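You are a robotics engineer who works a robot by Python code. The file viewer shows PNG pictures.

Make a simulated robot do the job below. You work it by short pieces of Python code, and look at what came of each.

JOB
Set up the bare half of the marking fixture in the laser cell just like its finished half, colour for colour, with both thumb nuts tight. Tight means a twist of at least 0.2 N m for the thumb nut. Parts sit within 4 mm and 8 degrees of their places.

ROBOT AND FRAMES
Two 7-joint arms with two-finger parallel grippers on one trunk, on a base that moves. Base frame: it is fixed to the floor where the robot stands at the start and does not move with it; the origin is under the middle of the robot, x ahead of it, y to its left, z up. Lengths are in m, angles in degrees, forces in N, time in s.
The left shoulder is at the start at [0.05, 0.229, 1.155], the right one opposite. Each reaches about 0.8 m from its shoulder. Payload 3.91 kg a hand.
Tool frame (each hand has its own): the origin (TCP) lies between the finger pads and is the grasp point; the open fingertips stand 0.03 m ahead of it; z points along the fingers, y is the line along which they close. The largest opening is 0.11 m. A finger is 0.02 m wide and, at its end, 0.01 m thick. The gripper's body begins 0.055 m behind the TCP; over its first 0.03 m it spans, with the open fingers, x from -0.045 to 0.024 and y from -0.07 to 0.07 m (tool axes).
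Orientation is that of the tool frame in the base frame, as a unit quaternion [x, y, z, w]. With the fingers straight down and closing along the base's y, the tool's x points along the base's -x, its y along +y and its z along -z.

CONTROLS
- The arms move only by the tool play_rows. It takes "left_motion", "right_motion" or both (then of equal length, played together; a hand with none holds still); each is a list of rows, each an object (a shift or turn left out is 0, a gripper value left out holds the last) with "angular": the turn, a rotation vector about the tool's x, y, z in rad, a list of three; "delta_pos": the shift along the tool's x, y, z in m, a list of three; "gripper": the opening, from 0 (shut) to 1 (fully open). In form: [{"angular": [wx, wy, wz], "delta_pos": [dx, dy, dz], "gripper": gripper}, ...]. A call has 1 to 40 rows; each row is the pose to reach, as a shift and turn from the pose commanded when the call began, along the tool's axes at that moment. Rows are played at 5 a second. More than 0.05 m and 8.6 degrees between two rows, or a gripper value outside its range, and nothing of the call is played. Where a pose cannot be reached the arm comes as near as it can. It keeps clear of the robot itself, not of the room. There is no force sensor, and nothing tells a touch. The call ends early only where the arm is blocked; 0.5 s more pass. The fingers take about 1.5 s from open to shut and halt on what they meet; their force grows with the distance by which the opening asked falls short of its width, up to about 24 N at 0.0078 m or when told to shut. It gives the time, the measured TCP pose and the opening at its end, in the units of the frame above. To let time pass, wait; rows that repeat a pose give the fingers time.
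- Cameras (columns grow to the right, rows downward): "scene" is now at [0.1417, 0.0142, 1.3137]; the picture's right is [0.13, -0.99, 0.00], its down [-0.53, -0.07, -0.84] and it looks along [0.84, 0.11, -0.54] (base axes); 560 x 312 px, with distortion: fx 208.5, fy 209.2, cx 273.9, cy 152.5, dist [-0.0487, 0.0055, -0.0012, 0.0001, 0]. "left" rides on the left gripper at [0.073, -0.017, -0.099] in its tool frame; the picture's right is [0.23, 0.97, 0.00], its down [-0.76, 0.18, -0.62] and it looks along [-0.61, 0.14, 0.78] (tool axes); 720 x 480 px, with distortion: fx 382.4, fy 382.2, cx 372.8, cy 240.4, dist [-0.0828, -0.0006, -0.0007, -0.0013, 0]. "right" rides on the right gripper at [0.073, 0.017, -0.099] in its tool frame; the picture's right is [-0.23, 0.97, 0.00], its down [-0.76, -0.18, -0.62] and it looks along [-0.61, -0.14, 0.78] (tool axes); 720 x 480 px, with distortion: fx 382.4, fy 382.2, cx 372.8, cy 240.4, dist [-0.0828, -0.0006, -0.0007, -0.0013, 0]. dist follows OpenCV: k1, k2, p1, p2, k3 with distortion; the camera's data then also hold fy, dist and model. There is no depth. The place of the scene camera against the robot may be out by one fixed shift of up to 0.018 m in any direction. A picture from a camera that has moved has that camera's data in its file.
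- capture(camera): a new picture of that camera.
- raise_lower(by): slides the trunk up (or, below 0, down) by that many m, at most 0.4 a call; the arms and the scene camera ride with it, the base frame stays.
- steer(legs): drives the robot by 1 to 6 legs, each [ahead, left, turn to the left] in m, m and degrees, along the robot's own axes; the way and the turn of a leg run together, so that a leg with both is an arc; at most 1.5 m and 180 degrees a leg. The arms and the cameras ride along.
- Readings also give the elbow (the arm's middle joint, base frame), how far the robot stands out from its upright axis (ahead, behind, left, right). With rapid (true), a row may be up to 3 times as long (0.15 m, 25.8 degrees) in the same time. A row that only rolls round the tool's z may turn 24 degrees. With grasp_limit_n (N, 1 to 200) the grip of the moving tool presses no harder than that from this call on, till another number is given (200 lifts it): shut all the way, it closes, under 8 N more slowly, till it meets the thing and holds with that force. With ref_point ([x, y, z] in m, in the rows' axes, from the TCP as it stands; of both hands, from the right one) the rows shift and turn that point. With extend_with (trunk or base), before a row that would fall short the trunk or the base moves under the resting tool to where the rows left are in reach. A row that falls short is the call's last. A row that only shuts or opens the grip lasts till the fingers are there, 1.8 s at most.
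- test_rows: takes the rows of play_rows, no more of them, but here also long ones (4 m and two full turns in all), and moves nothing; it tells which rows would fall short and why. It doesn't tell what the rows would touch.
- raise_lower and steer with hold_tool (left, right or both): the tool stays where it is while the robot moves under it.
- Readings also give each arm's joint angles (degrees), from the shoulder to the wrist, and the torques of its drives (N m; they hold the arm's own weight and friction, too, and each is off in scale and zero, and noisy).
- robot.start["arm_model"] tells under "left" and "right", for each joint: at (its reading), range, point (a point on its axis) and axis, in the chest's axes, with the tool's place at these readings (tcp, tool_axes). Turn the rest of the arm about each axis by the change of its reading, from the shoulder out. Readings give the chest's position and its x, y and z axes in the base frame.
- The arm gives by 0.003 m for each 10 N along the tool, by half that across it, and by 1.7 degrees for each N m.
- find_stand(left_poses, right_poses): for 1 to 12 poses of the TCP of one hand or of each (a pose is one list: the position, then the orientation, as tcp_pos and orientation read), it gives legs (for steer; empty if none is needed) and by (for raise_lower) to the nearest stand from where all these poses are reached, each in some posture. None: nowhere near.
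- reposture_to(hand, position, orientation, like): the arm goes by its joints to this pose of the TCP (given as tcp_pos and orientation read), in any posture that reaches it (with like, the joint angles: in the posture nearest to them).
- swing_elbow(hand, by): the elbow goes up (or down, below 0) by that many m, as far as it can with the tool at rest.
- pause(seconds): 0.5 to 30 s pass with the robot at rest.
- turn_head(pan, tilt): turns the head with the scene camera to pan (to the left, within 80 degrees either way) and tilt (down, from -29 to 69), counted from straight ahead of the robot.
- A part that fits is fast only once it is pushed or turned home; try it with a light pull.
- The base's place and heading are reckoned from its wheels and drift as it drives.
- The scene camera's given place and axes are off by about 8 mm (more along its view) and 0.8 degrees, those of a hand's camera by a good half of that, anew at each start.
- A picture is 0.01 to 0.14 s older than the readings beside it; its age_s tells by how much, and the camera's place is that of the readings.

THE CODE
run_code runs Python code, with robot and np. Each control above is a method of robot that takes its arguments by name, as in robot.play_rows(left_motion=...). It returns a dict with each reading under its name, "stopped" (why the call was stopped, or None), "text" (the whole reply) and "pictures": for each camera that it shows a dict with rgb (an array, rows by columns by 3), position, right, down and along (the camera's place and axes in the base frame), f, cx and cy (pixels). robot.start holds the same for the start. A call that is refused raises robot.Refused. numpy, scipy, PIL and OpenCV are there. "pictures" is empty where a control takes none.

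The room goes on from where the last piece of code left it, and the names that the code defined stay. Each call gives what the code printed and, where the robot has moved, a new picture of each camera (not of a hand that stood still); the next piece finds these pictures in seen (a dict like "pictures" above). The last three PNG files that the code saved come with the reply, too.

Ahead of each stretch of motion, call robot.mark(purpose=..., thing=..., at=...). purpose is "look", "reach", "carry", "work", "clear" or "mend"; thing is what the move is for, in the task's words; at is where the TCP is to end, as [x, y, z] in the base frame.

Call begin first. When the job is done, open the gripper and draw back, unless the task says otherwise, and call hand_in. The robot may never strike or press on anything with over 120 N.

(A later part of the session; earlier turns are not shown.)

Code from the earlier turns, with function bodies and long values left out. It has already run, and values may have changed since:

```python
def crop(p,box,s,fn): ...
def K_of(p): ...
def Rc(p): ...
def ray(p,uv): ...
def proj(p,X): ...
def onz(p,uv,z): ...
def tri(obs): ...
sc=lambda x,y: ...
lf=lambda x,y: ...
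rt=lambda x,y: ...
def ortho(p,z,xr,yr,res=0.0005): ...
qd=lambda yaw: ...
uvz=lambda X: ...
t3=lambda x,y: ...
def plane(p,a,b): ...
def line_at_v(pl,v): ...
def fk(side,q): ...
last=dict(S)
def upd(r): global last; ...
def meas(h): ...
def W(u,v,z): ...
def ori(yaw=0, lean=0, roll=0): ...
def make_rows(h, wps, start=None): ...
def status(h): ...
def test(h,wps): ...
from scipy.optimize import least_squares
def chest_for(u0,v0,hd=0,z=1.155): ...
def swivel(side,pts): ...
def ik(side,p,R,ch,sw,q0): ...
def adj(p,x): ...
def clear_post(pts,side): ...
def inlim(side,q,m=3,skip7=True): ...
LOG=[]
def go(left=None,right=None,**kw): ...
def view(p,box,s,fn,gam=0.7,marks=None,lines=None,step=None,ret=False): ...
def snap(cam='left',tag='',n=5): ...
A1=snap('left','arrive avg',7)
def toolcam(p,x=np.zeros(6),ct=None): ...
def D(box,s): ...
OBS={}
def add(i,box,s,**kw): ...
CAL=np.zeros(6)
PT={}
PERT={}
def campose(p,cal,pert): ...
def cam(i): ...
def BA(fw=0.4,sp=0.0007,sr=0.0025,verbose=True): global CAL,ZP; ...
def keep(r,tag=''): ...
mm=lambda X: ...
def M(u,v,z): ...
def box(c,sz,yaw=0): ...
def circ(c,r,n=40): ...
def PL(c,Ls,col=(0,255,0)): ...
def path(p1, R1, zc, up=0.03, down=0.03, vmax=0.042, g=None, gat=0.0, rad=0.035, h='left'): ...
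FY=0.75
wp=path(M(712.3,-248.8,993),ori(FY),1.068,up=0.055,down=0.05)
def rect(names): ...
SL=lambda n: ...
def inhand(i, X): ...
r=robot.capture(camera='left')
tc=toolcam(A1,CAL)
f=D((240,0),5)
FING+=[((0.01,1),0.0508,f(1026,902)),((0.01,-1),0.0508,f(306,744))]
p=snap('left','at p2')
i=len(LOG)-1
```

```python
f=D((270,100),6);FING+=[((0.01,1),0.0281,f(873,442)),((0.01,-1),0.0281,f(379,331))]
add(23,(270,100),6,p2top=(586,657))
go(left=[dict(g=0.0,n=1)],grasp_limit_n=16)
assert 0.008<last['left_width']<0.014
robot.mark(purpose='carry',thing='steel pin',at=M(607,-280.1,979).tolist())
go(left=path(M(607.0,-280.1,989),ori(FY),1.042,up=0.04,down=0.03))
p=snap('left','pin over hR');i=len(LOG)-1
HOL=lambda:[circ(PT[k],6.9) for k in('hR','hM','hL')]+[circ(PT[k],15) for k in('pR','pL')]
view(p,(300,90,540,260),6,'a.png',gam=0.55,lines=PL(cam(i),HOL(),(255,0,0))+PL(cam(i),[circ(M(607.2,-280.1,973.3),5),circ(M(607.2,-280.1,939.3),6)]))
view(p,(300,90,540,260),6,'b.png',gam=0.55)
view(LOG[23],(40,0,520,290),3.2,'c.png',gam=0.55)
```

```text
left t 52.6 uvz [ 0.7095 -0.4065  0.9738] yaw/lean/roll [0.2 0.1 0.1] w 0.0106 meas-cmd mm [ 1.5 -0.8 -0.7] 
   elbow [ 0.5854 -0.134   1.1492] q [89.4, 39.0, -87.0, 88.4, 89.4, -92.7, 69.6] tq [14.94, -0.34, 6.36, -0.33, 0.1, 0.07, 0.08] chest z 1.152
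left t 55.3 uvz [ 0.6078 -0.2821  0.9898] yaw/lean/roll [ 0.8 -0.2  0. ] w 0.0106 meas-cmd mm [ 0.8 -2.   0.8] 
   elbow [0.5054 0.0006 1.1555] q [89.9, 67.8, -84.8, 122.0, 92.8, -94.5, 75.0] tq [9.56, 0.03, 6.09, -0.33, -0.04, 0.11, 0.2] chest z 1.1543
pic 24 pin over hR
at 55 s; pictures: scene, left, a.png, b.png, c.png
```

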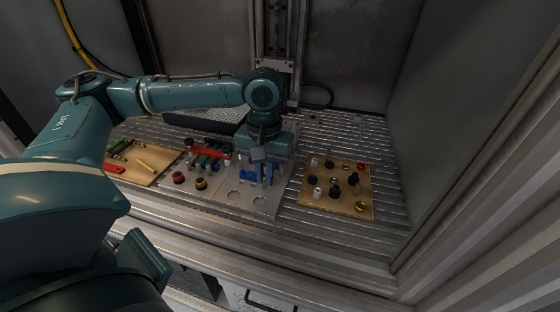

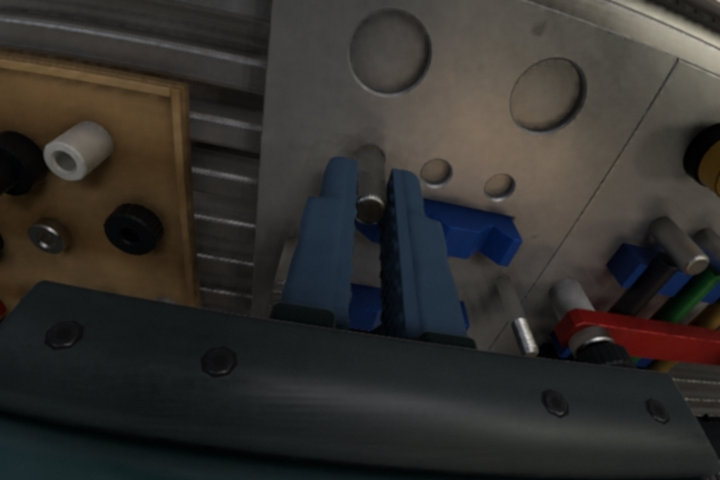

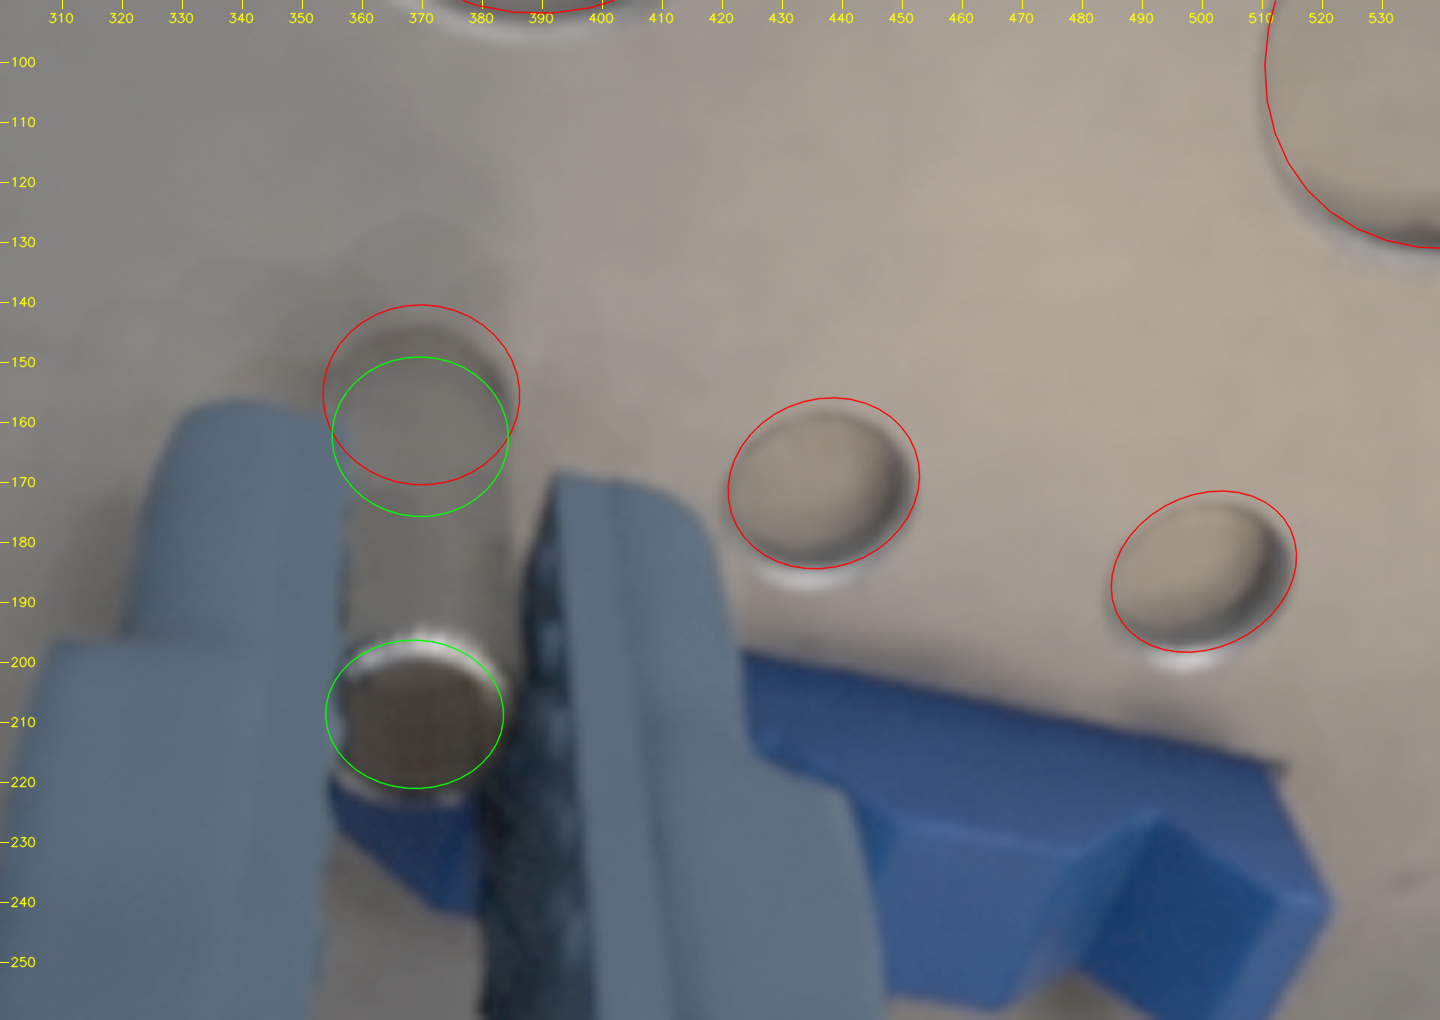

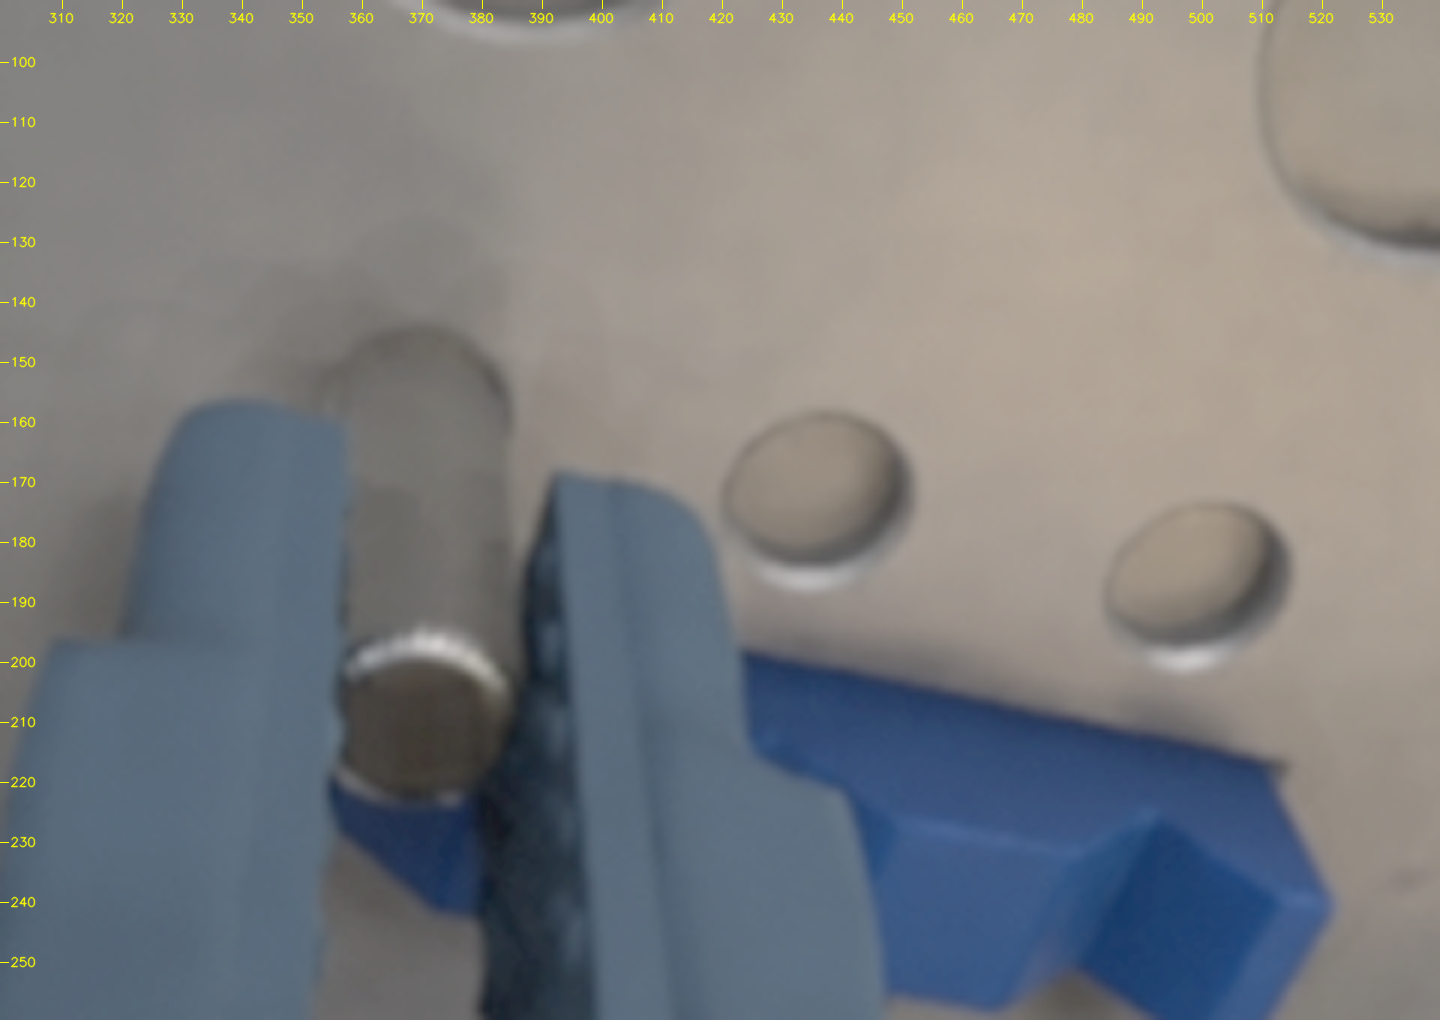

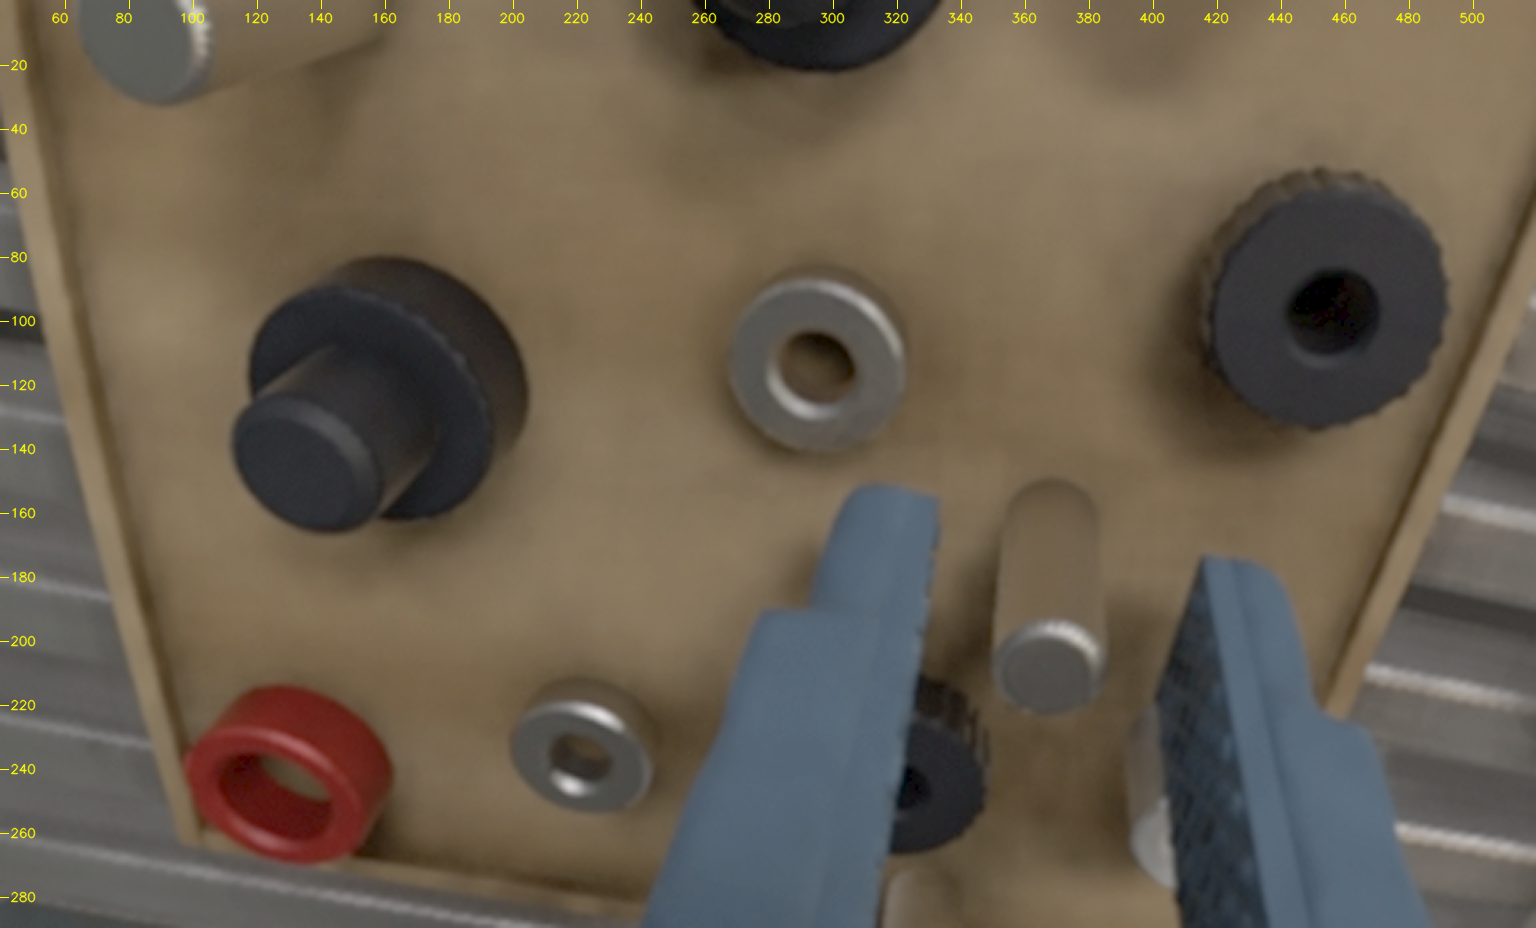

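```python
add(24,(300,90),6,hM=(818.5,500.5),hL=(1198,587),s1nl=(1293,766),st2=(1408,880))
add(23,(40,0),3.2,wA=(815,368),nutA=(1331,318),m2top=(303,467),red=(277,799),wB=(580,760))
add(6,(100,35),5,wB=(551,1067))
view(LOG[24],(335,0,700,145),4.3,'a.png',gam=0.55)
view(LOG[24],(0,100,200,280),5,'b.png',gam=0.55)
```

```text
at 55 s; pictures: a.png, b.png
```

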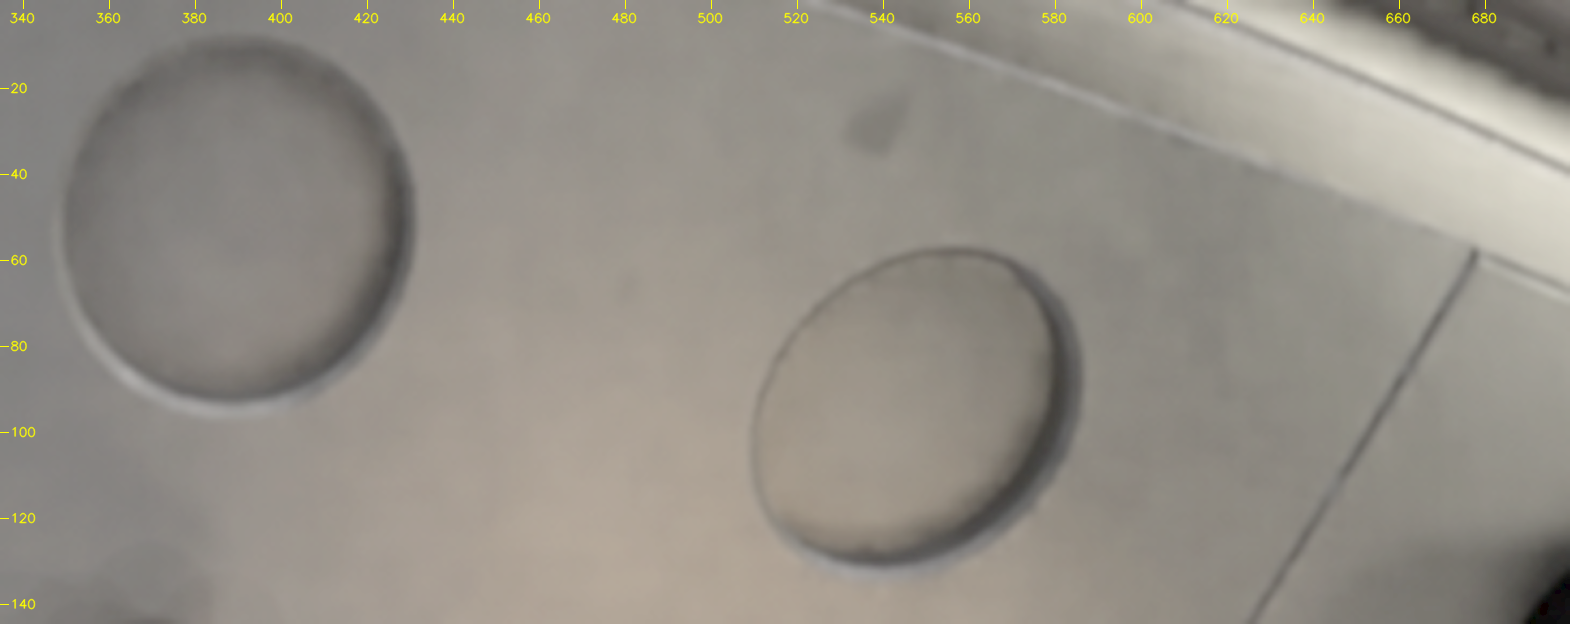

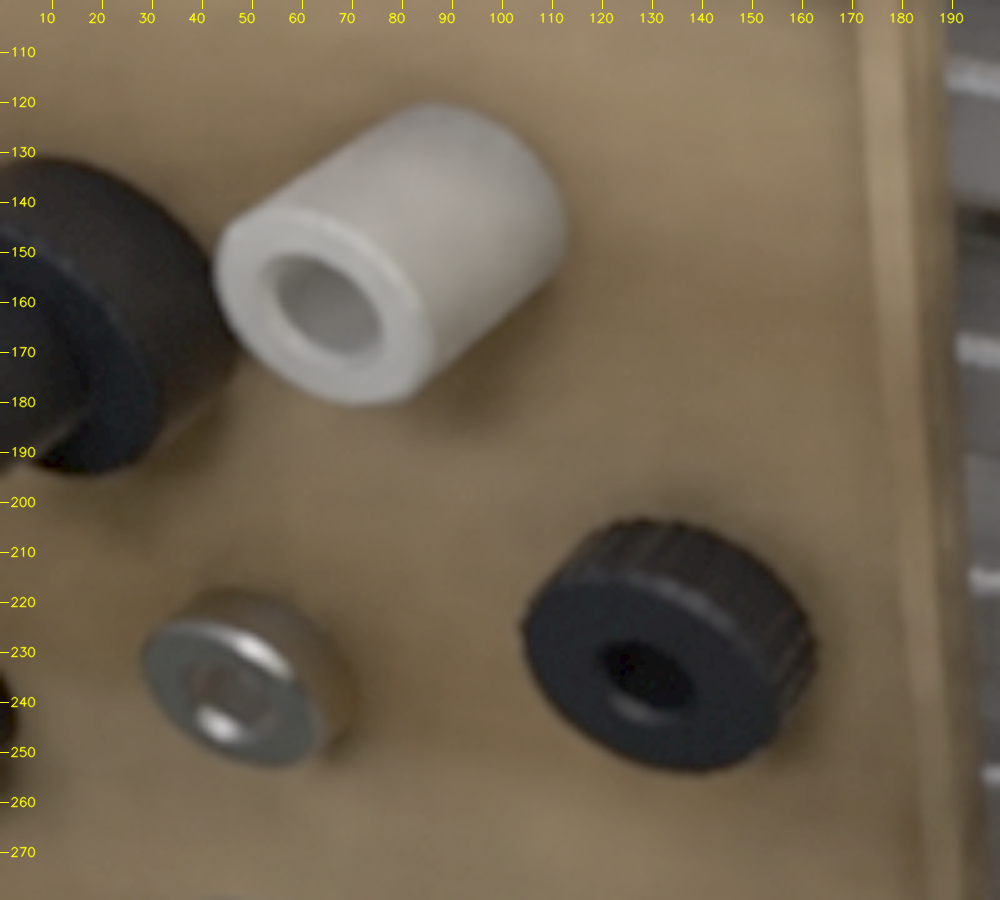

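```python
add(24,(335,0),4.3,pR=(234,227),pL=(917,413),clF=(1478,250))
add(24,(0,100),5,spB=(323,309),wA=(230,696),nutA=(648,683))
add(6,(100,35),5,spB=(938,528))
BA(verbose=False)
for k in['p2top','p1top','nutA','nutB','spA','spB','wA','wB','m2top','red','hR','hM','hL','pR','pL']: print(k,mm(PT[k]))
f=D((300,90),6)
zt=PT['p2top'][2]-0.9745-PERT[23][2]+0.989+PERT[24][2]
print(zt,mm(onz(cam(24),f(419,728),zt)))
```

```text
CAL mm [-3.358   2.0911  7.2881] deg [ 0.1159  0.1042 -0.1519] sd [0.4106 0.3421 0.475 ] [0.1542 0.1172 0.0905] plate [0.9328 0.0001 0.0002] 0.000796285777531824
finger res [-1.5 -0.2 -0.3  1.1  0.2 -0.6 -0.3  1.4  0.1 -0.6  1.3 -0.3 -1.2 -0.8  2.2  0.4 -1.6 -0.7  2.9  1. ]
6 rms 0.42 pert [0.5 0.7 0.7] [-0.06  0.03 -0.05] {'studR': [-0.6, 1.5]}
7 rms 0.44 pert [ 0.4 -0.5 -2.6] [ 0.23 -0.05  0.23] {'vb1fl': [-0.2, -1.2]}
8 rms 0.33 pert [-0.6 -0.8  0.4] [-0.44  0.01 -0.01] {}
9 rms 0.35 pert [ 0.6  0.5 -0.3] [ 0.04  0.   -0.07] {}
10 rms 0.14 pert [0.  0.4 0.2] [ 0.02 -0.04  0.07] {}
12 rms 0.41 pert [ 0.7  0.5 -0.2] [-0.02 -0.14 -0.06] {'cBR': [0.1, -1.2]}
14 rms 0.27 pert [-0.4 -0.   0.7] [-0.01  0.02  0.1 ] {}
15 rms 0.31 pert [ 0.9  0.3 -0.5] [-0.04 -0.04  0.14] {}
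16 rms 0.49 pert [-0.   1.  -0.8] [-0.06 -0.05  0.04] {'s1fl': [-0.1, -1.5]}
18 rms 0.33 pert [-0.8 -1.4  0.1] [ 0.1   0.01 -0.17] {}
19 rms 0.17 pert [-0.3 -0.8  0.9] [ 0.04  0.03 -0.05] {}
20 rms 0.12 pert [-0.1 -0.7  0.1] [-0.02  0.    0.01] {}
21 rms 0.37 pert [0.1 0.1 0.4] [-0.06 -0.04  0.02] {'spA': [-0.1, -1.5]}
23 rms 0.2 pert [-0.5  0.4  0.3] [ 0.03 -0.   -0.04] {}
24 rms 0.19 pert [-0.5  0.  -1. ] [ 0.17  0.22 -0.12] {}
p2top [ 708.4 -405.7  958.4]
p1top [ 776.6 -410.   959.2]
nutA [ 671.4 -383.8  937.7]
nutB [ 745.  -418.9  937.9]
spA [ 738.4 -378.4  944.5]
spB [ 630.8 -402.1  944.8]
wA [ 693.  -436.8  929.3]
wB [ 769.9 -468.2  915.5]
m2top [ 705.2 -485.   952.3]
red [ 768.3 -504.9  937.4]
hR [ 607.3 -280.1  932.8]
hM [ 606.8 -250.3  932.9]
hL [ 606.5 -220.2  932.8]
pR [ 564.9 -282.9  932.8]
pL [ 564.  -219.2  932.8]
0.9716151784629186 [ 607.8 -279.4  971.6]
at 55 s; pictures: none, as the robot has not moved
```

```python
go(left=[dict(p=M(606.6,-280.6,986.5),n=1),dict(p=M(606.6,-280.6,978.3),v=0.0025),dict(n=1)])
p=snap('left','pin in hR');i=len(LOG)-1
view(p,(300,90,540,260),6,'a.png',gam=0.55,lines=PL(cam(i),HOL(),(255,0,0)))
```

```text
left t 56.6 uvz [ 0.608  -0.2816  0.9802] yaw/lean/roll [ 0.8 -0.1  0.1] w 0.0106 meas-cmd mm [ 1.4 -1.   1.9] 
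   elbow [ 0.5055 -0.0018  1.1577] q [88.6, 67.9, -85.4, 122.0, 91.4, -93.2, 74.9] tq [8.68, -1.02, 5.37, -0.7, 0.15, 0.08, 0.07] chest z 1.1543
pic 25 pin in hR
at 57 s; pictures: scene, left, a.png
```

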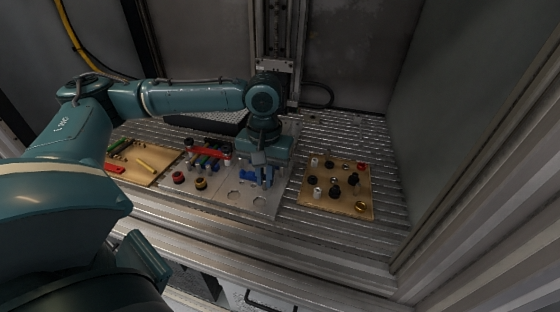

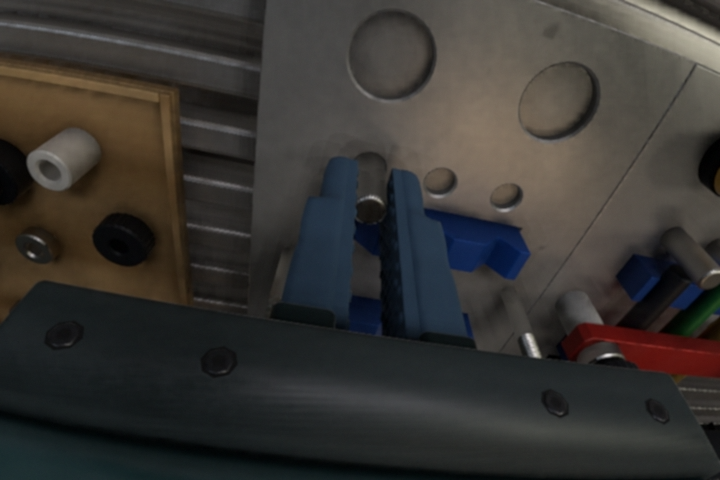

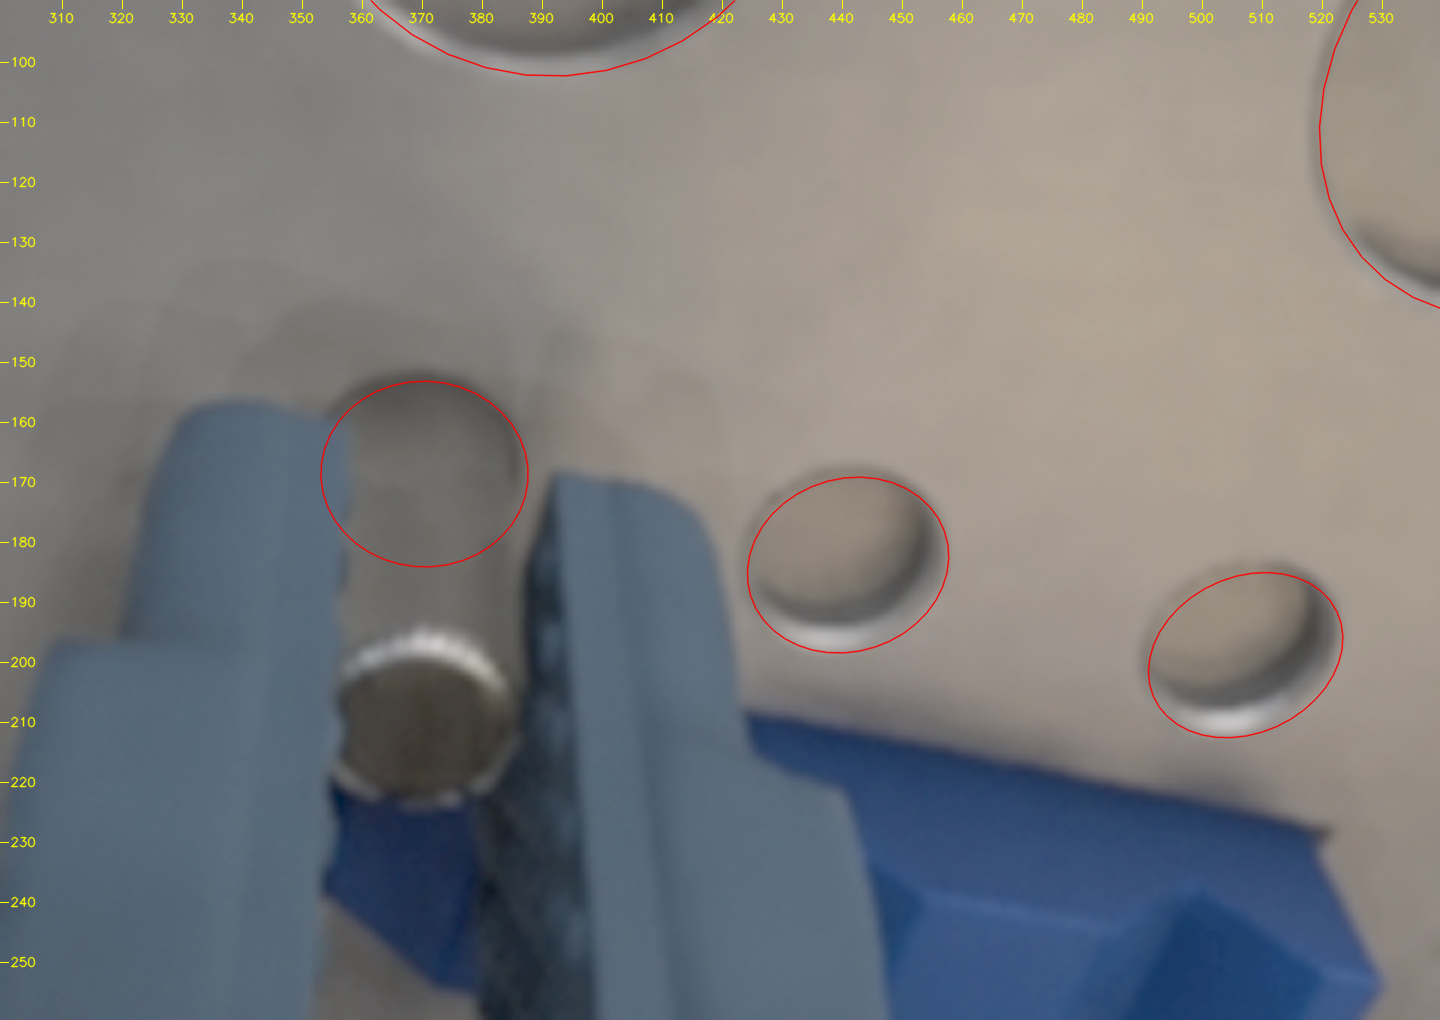

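```python
robot.mark(purpose='clear',thing='steel pin',at=M(606.6,-280.6,1020).tolist())
go(left=[dict(p=M(606.6,-280.6,979.3),n=1),dict(g=0.026,n=1)])
robot.mark(purpose='reach',thing='second steel pin',at=M(776.5,-410,974.5).tolist())
wp=path(M(776.5,-410,974.5),ori(0),1.03,up=0.03,down=0.028);test('left',wp);go(left=wp)
p=snap('left','at p1');i=len(LOG)-1
view(p,(270,100,470,260),6,'a.png',gam=0.55,lines=PL(cam(i),[circ(M(776.6,-410,958.5),5),circ(M(776.6,-410,924.5),6)]))
view(p,(0,0,480,240),3,'b.png',gam=0.55)
```

```text
left t 57.3 uvz [ 0.6066 -0.2818  0.9796] yaw/lean/roll [ 0.8 -0.1  0.1] w 0.0257 meas-cmd mm [-0.  -1.2  0.3] 
   elbow [ 0.5055 -0.0018  1.1577] q [88.6, 67.8, -85.4, 122.2, 91.4, -93.2, 75.1] tq [9.22, 0.0, 5.74, -0.59, 0.07, 0.09, 0.14] chest z 1.1542
12 every row is in reach
left t 60.2 uvz [ 0.778  -0.4099  0.9745] yaw/lean/roll [ 0.2  0.1 -0.1] w 0.0257 meas-cmd mm [1.5 0.1 0. ] 
   elbow [ 0.5936 -0.1768  1.152 ] q [88.9, 31.3, -85.7, 67.1, 87.7, -92.9, 55.9] tq [16.68, 0.09, 6.04, 0.15, -0.04, 0.16, 0.15] chest z 1.1539
pic 26 at p1
at 60 s; pictures: scene, left, a.png, b.png
```

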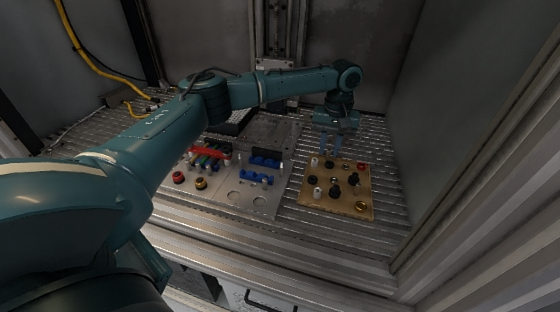

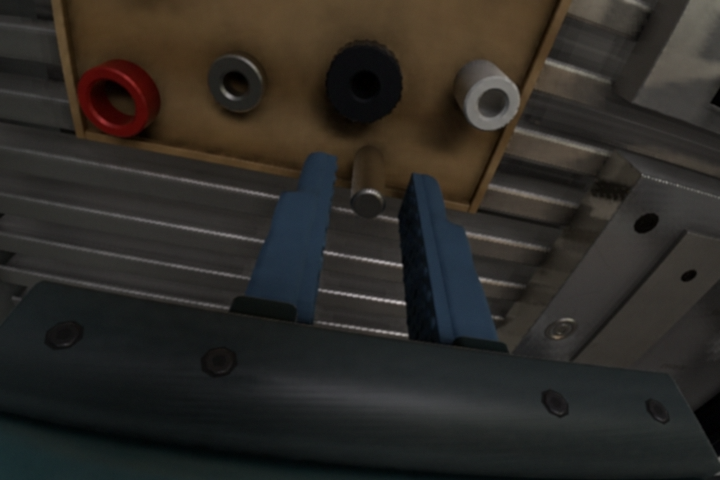

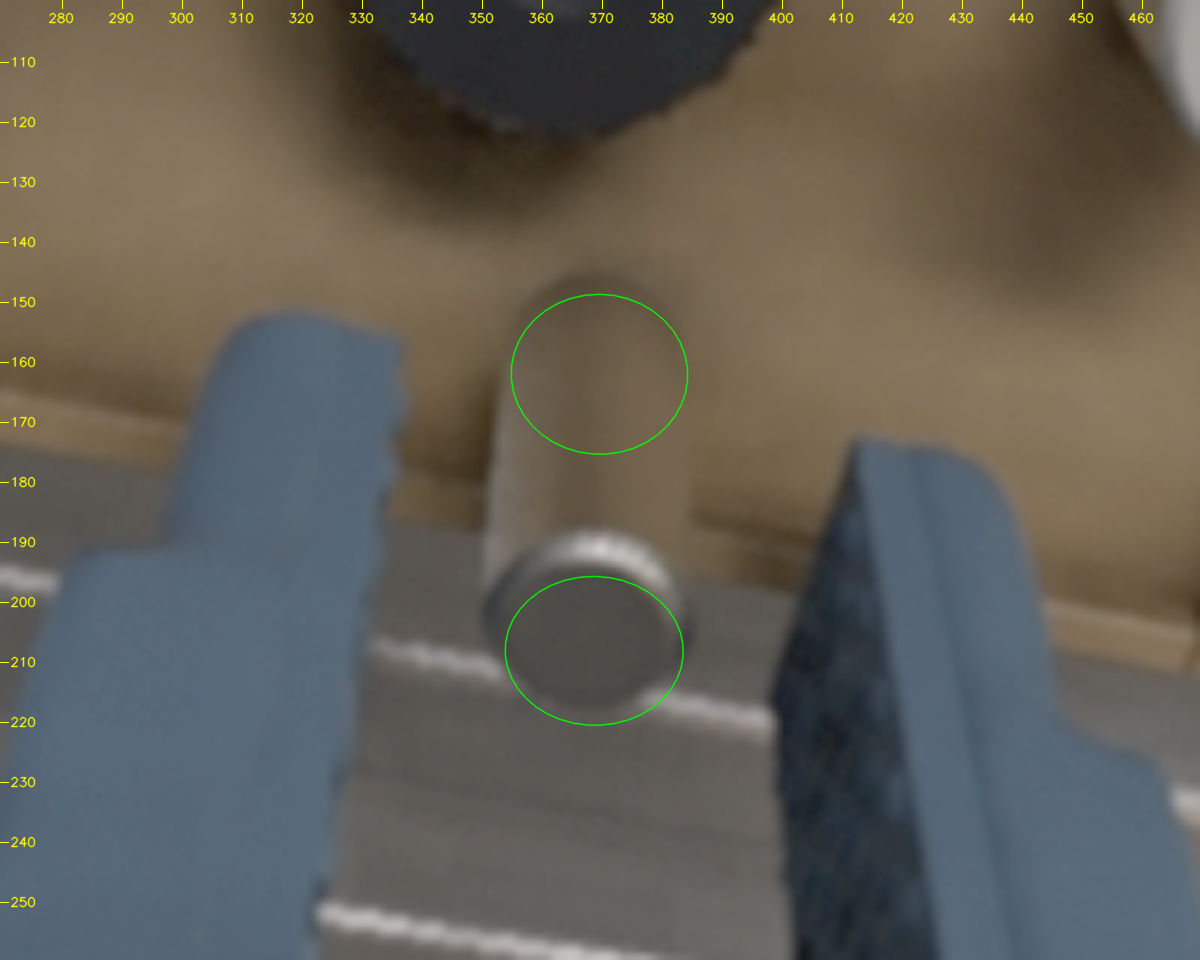

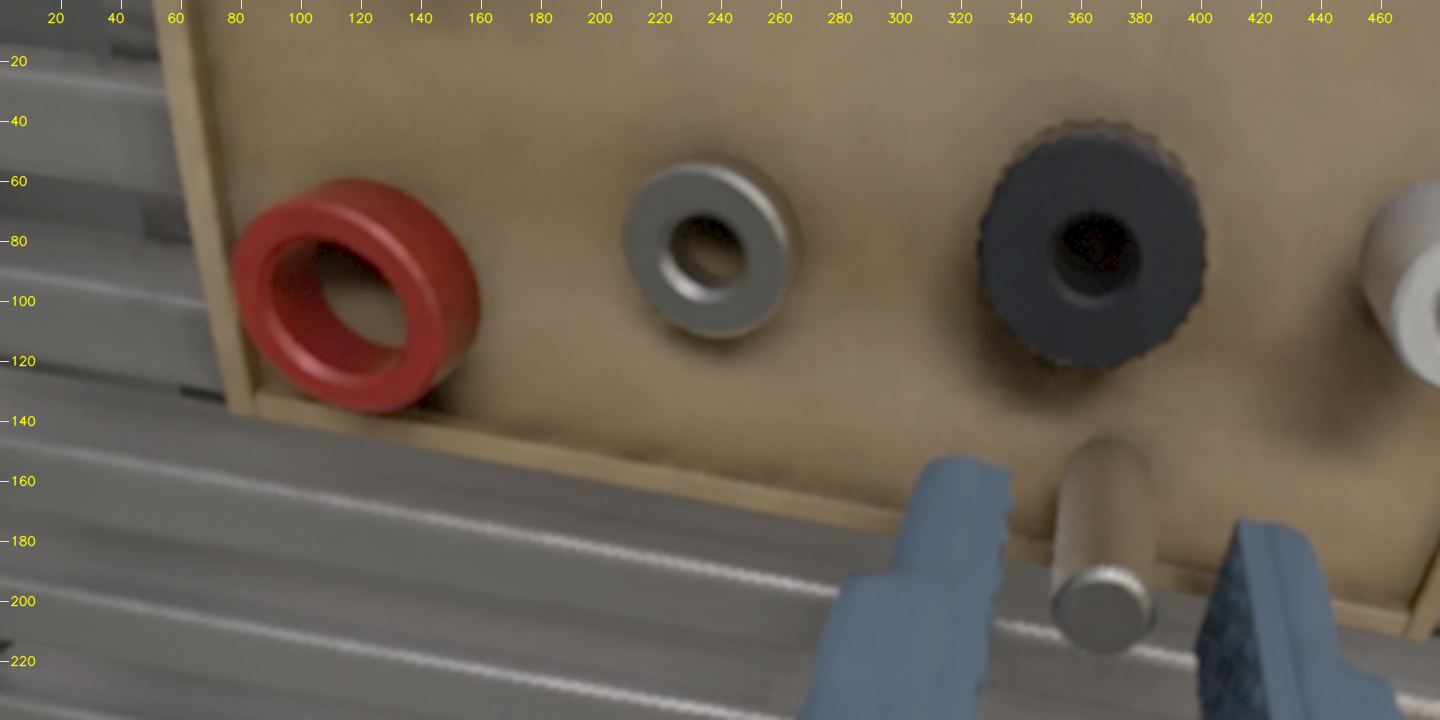

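```python
add(26,(270,100),6,p1top=(587,630))
add(26,(0,0),3,red=(338,306),wB=(706,255),nutB=(1092,254))
OBS[26].update(spA=(493.5,103),bh=(646.3,223),bh2=(688.5,275.3))
go(left=[dict(g=0.0,n=1)],grasp_limit_n=16)
assert 0.008<last['left_width']<0.014
robot.mark(purpose='carry',thing='second steel pin',at=M(608,-250.6,979).tolist())
go(left=path(M(608.0,-250.7,989),ori(FY),1.048,up=0.04,down=0.04))
p=snap('left','pin over hM');i=len(LOG)-1
view(p,(240,0,540,260),5,'a.png',gam=0.55,lines=PL(cam(i),HOL(),(255,0,0))+PL(cam(i),[circ(M(606.6,-250.3,972.8),5),circ(M(606.6,-250.3,938.8),6)]))
view(p,(240,0,540,260),5,'b.png',gam=0.55)
```

```text
left t 61.1 uvz [ 0.7782 -0.4099  0.9744] yaw/lean/roll [ 0.2  0.1 -0.1] w 0.0109 meas-cmd mm [ 1.7  0.1 -0.1] 
   elbow [ 0.5936 -0.1768  1.152 ] q [88.8, 31.3, -85.7, 67.1, 87.6, -92.9, 56.0] tq [16.72, -0.43, 6.01, -0.1, 0.03, 0.07, 0.11] chest z 1.1539
left t 64.1 uvz [ 0.6093 -0.2521  0.989 ] yaw/lean/roll [ 0.7 -0.1  0.1] w 0.0108 meas-cmd mm [ 1.3 -1.4  0. ] 
   elbow [0.4857 0.0203 1.1525] q [87.6, 73.2, -82.5, 122.6, 92.3, -94.9, 70.2] tq [9.18, 0.46, 6.03, -0.25, 0.03, 0.16, 0.06] chest z 1.1554
pic 27 pin over hM
at 64 s; pictures: scene, left, a.png, b.png
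```

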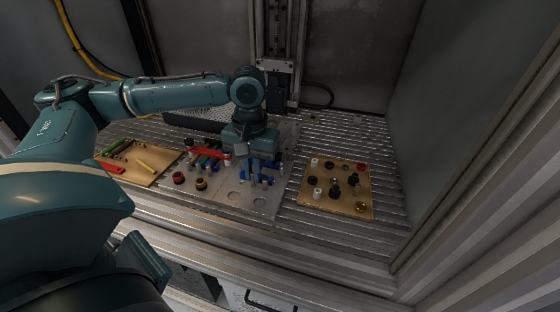

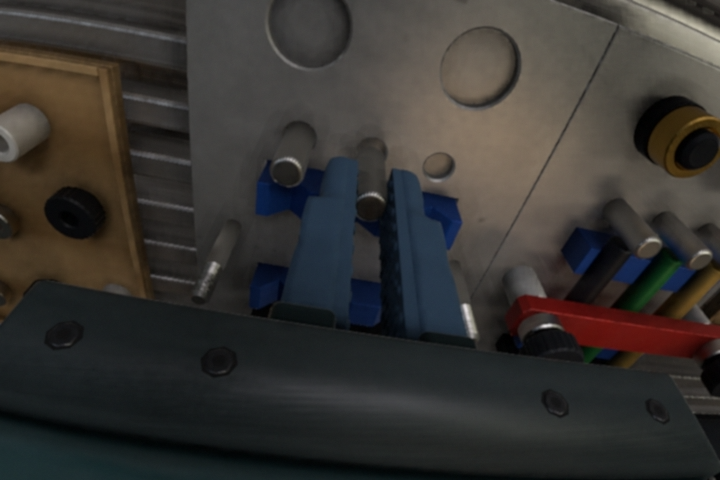

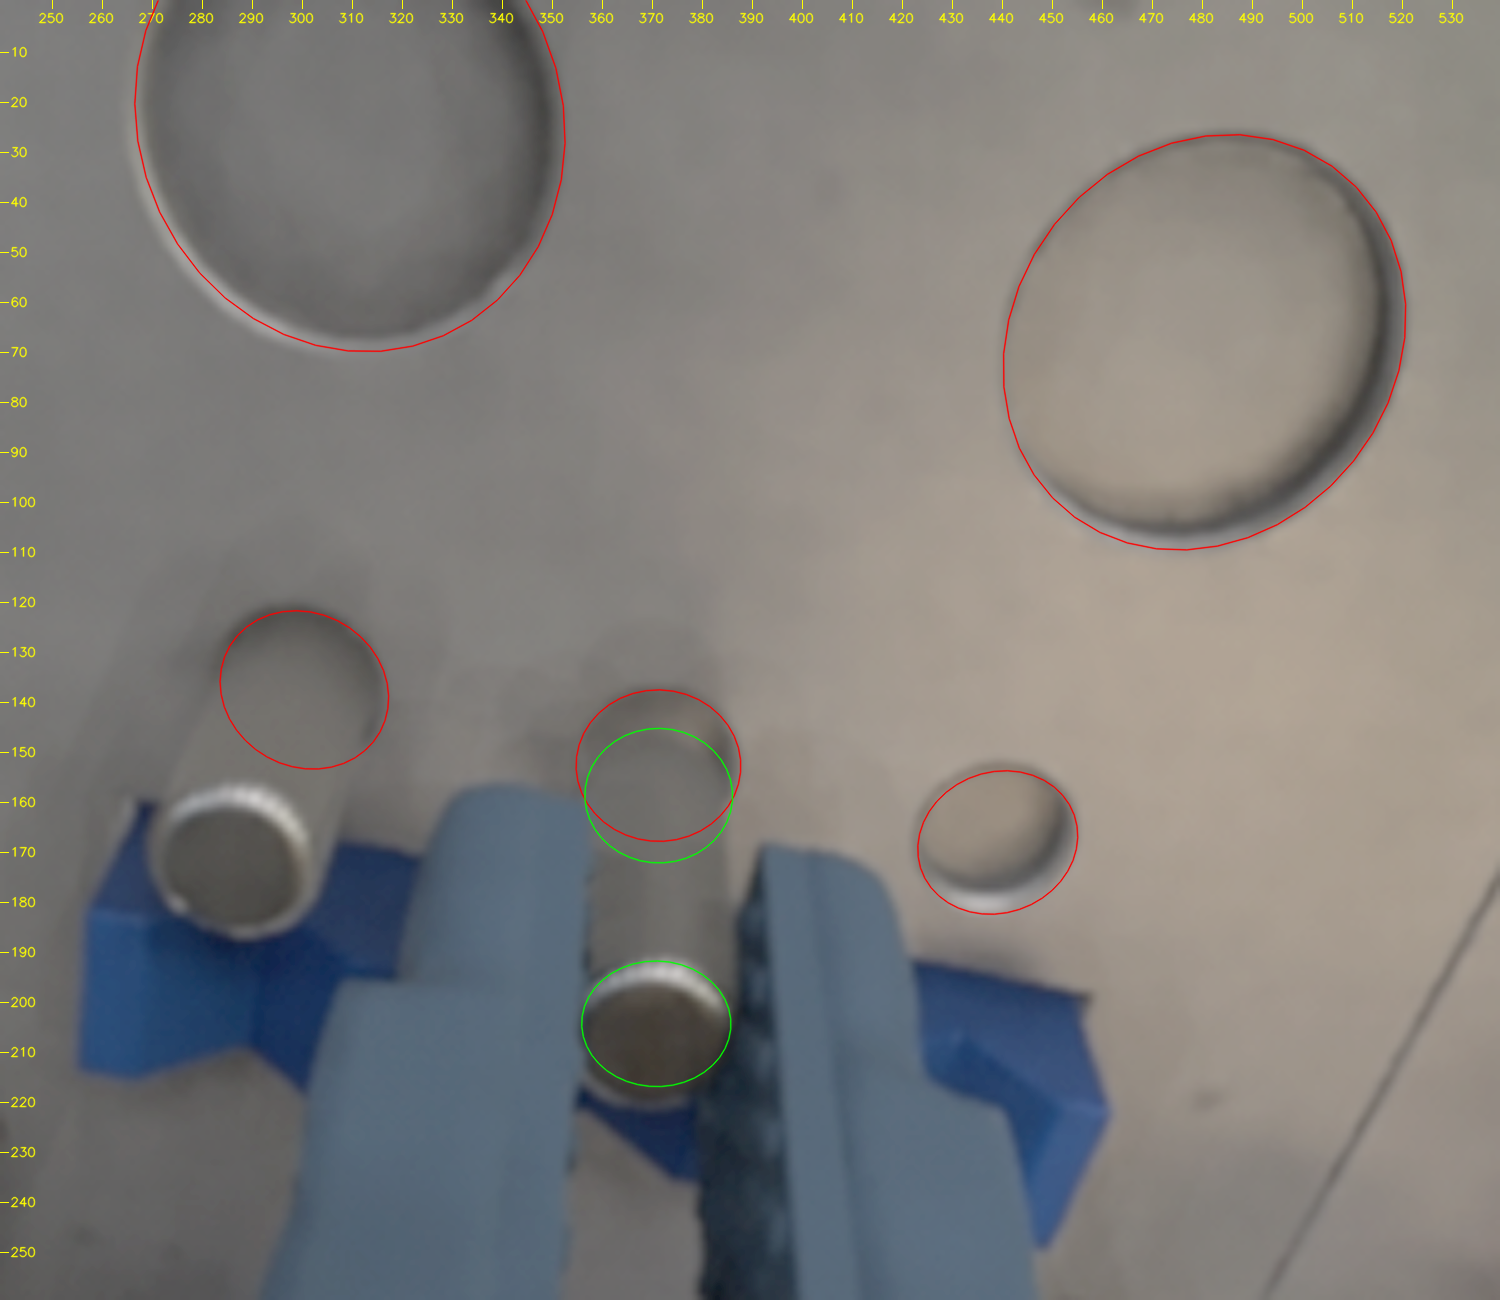

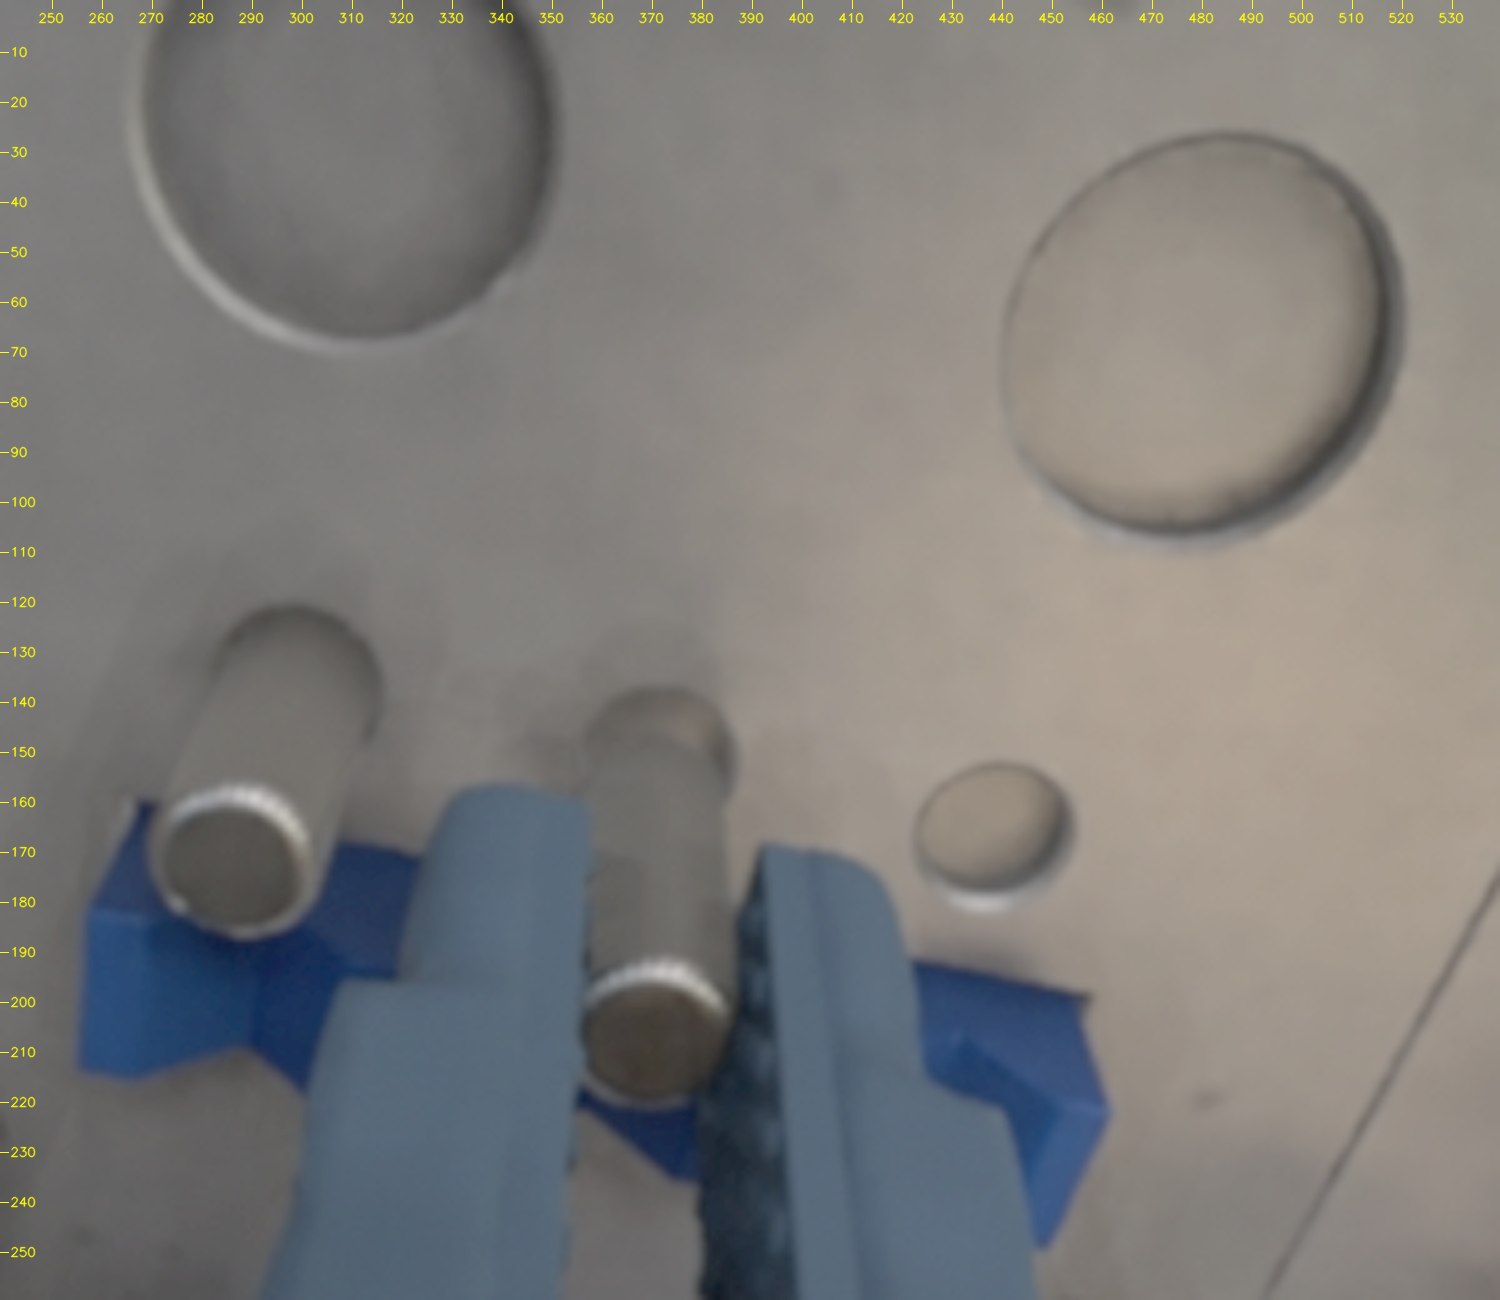

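```python
def fix(i,sp=0.0009,sr=0.002):
    ks=[k for k in OBS[i] if k in PT];X=np.array([PT[k] for k in ks]);uv=np.array([OBS[i][k] for k in ks])
    r=least_squares(lambda x:np.r_[(proj(campose(LOG[i],CAL,x),X)-uv).ravel()/0.5,x[:3]/sp,x[3:]/sr],np.zeros(6),x_scale=1e-3,loss='soft_l1',f_scale=2)
    PERT[i]=r.x;print('fix',i,np.round(1e3*uvz(r.x[:3]),1),np.round(np.degrees(uvz(r.x[3:])),2),{k:np.round(e,1).tolist() for k,e in zip(ks,proj(cam(i),X)-uv)})
add(27,(240,0),5,pL=(1203,341),hL=(994,837),s1nl=(1094,995),st2=(1206,1099))
OBS[27].update(clF=(618.3,24.5),pR=(308.9,23.6))
fix(27)
X=onz(cam(27),D((240,0),5)(655,1040),0.9729+PERT[27][2]);d=uvz(PT['hM']-X)*1e3;print(mm(X),d)
assert np.abs(d[:2]).max()<2
go(left=[dict(p=M(608+d[0],-250.7+d[1],986.5),n=1),dict(p=M(608+d[0],-250.7+d[1],978.3),v=0.0025),dict(n=1)])
p=snap('left','pin in hM');i=len(LOG)-1
view(p,(240,90,480,260),6,'a.png',gam=0.55,lines=PL(cam(i),HOL(),(255,0,0)))
```

```text
fix 27 [0.7 0.4 0.3] [ 0.04  0.07 -0.07] {'pL': [-0.5, 0.1], 'hL': [0.2, -0.5], 's1nl': [-0.2, -0.4], 'st2': [0.2, -0.1], 'clF': [0.7, 0.9], 'pR': [-0.2, 0.1]}
[ 608.4 -249.7  973.2] [ -1.5622  -0.5911 -40.3724]
left t 65.4 uvz [ 0.6086 -0.2528  0.98  ] yaw/lean/roll [ 0.8 -0.1  0.2] w 0.0108 meas-cmd mm [ 2.2 -1.5  1.7] 
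   elbow [0.4867 0.0224 1.1532] q [86.4, 73.3, -83.1, 123.1, 90.9, -93.8, 70.6] tq [7.68, -1.19, 5.17, 0.41, 0.57, 0.48, 0.16] chest z 1.1554
pic 28 pin in hM
at 65 s; pictures: scene, left, a.png
```

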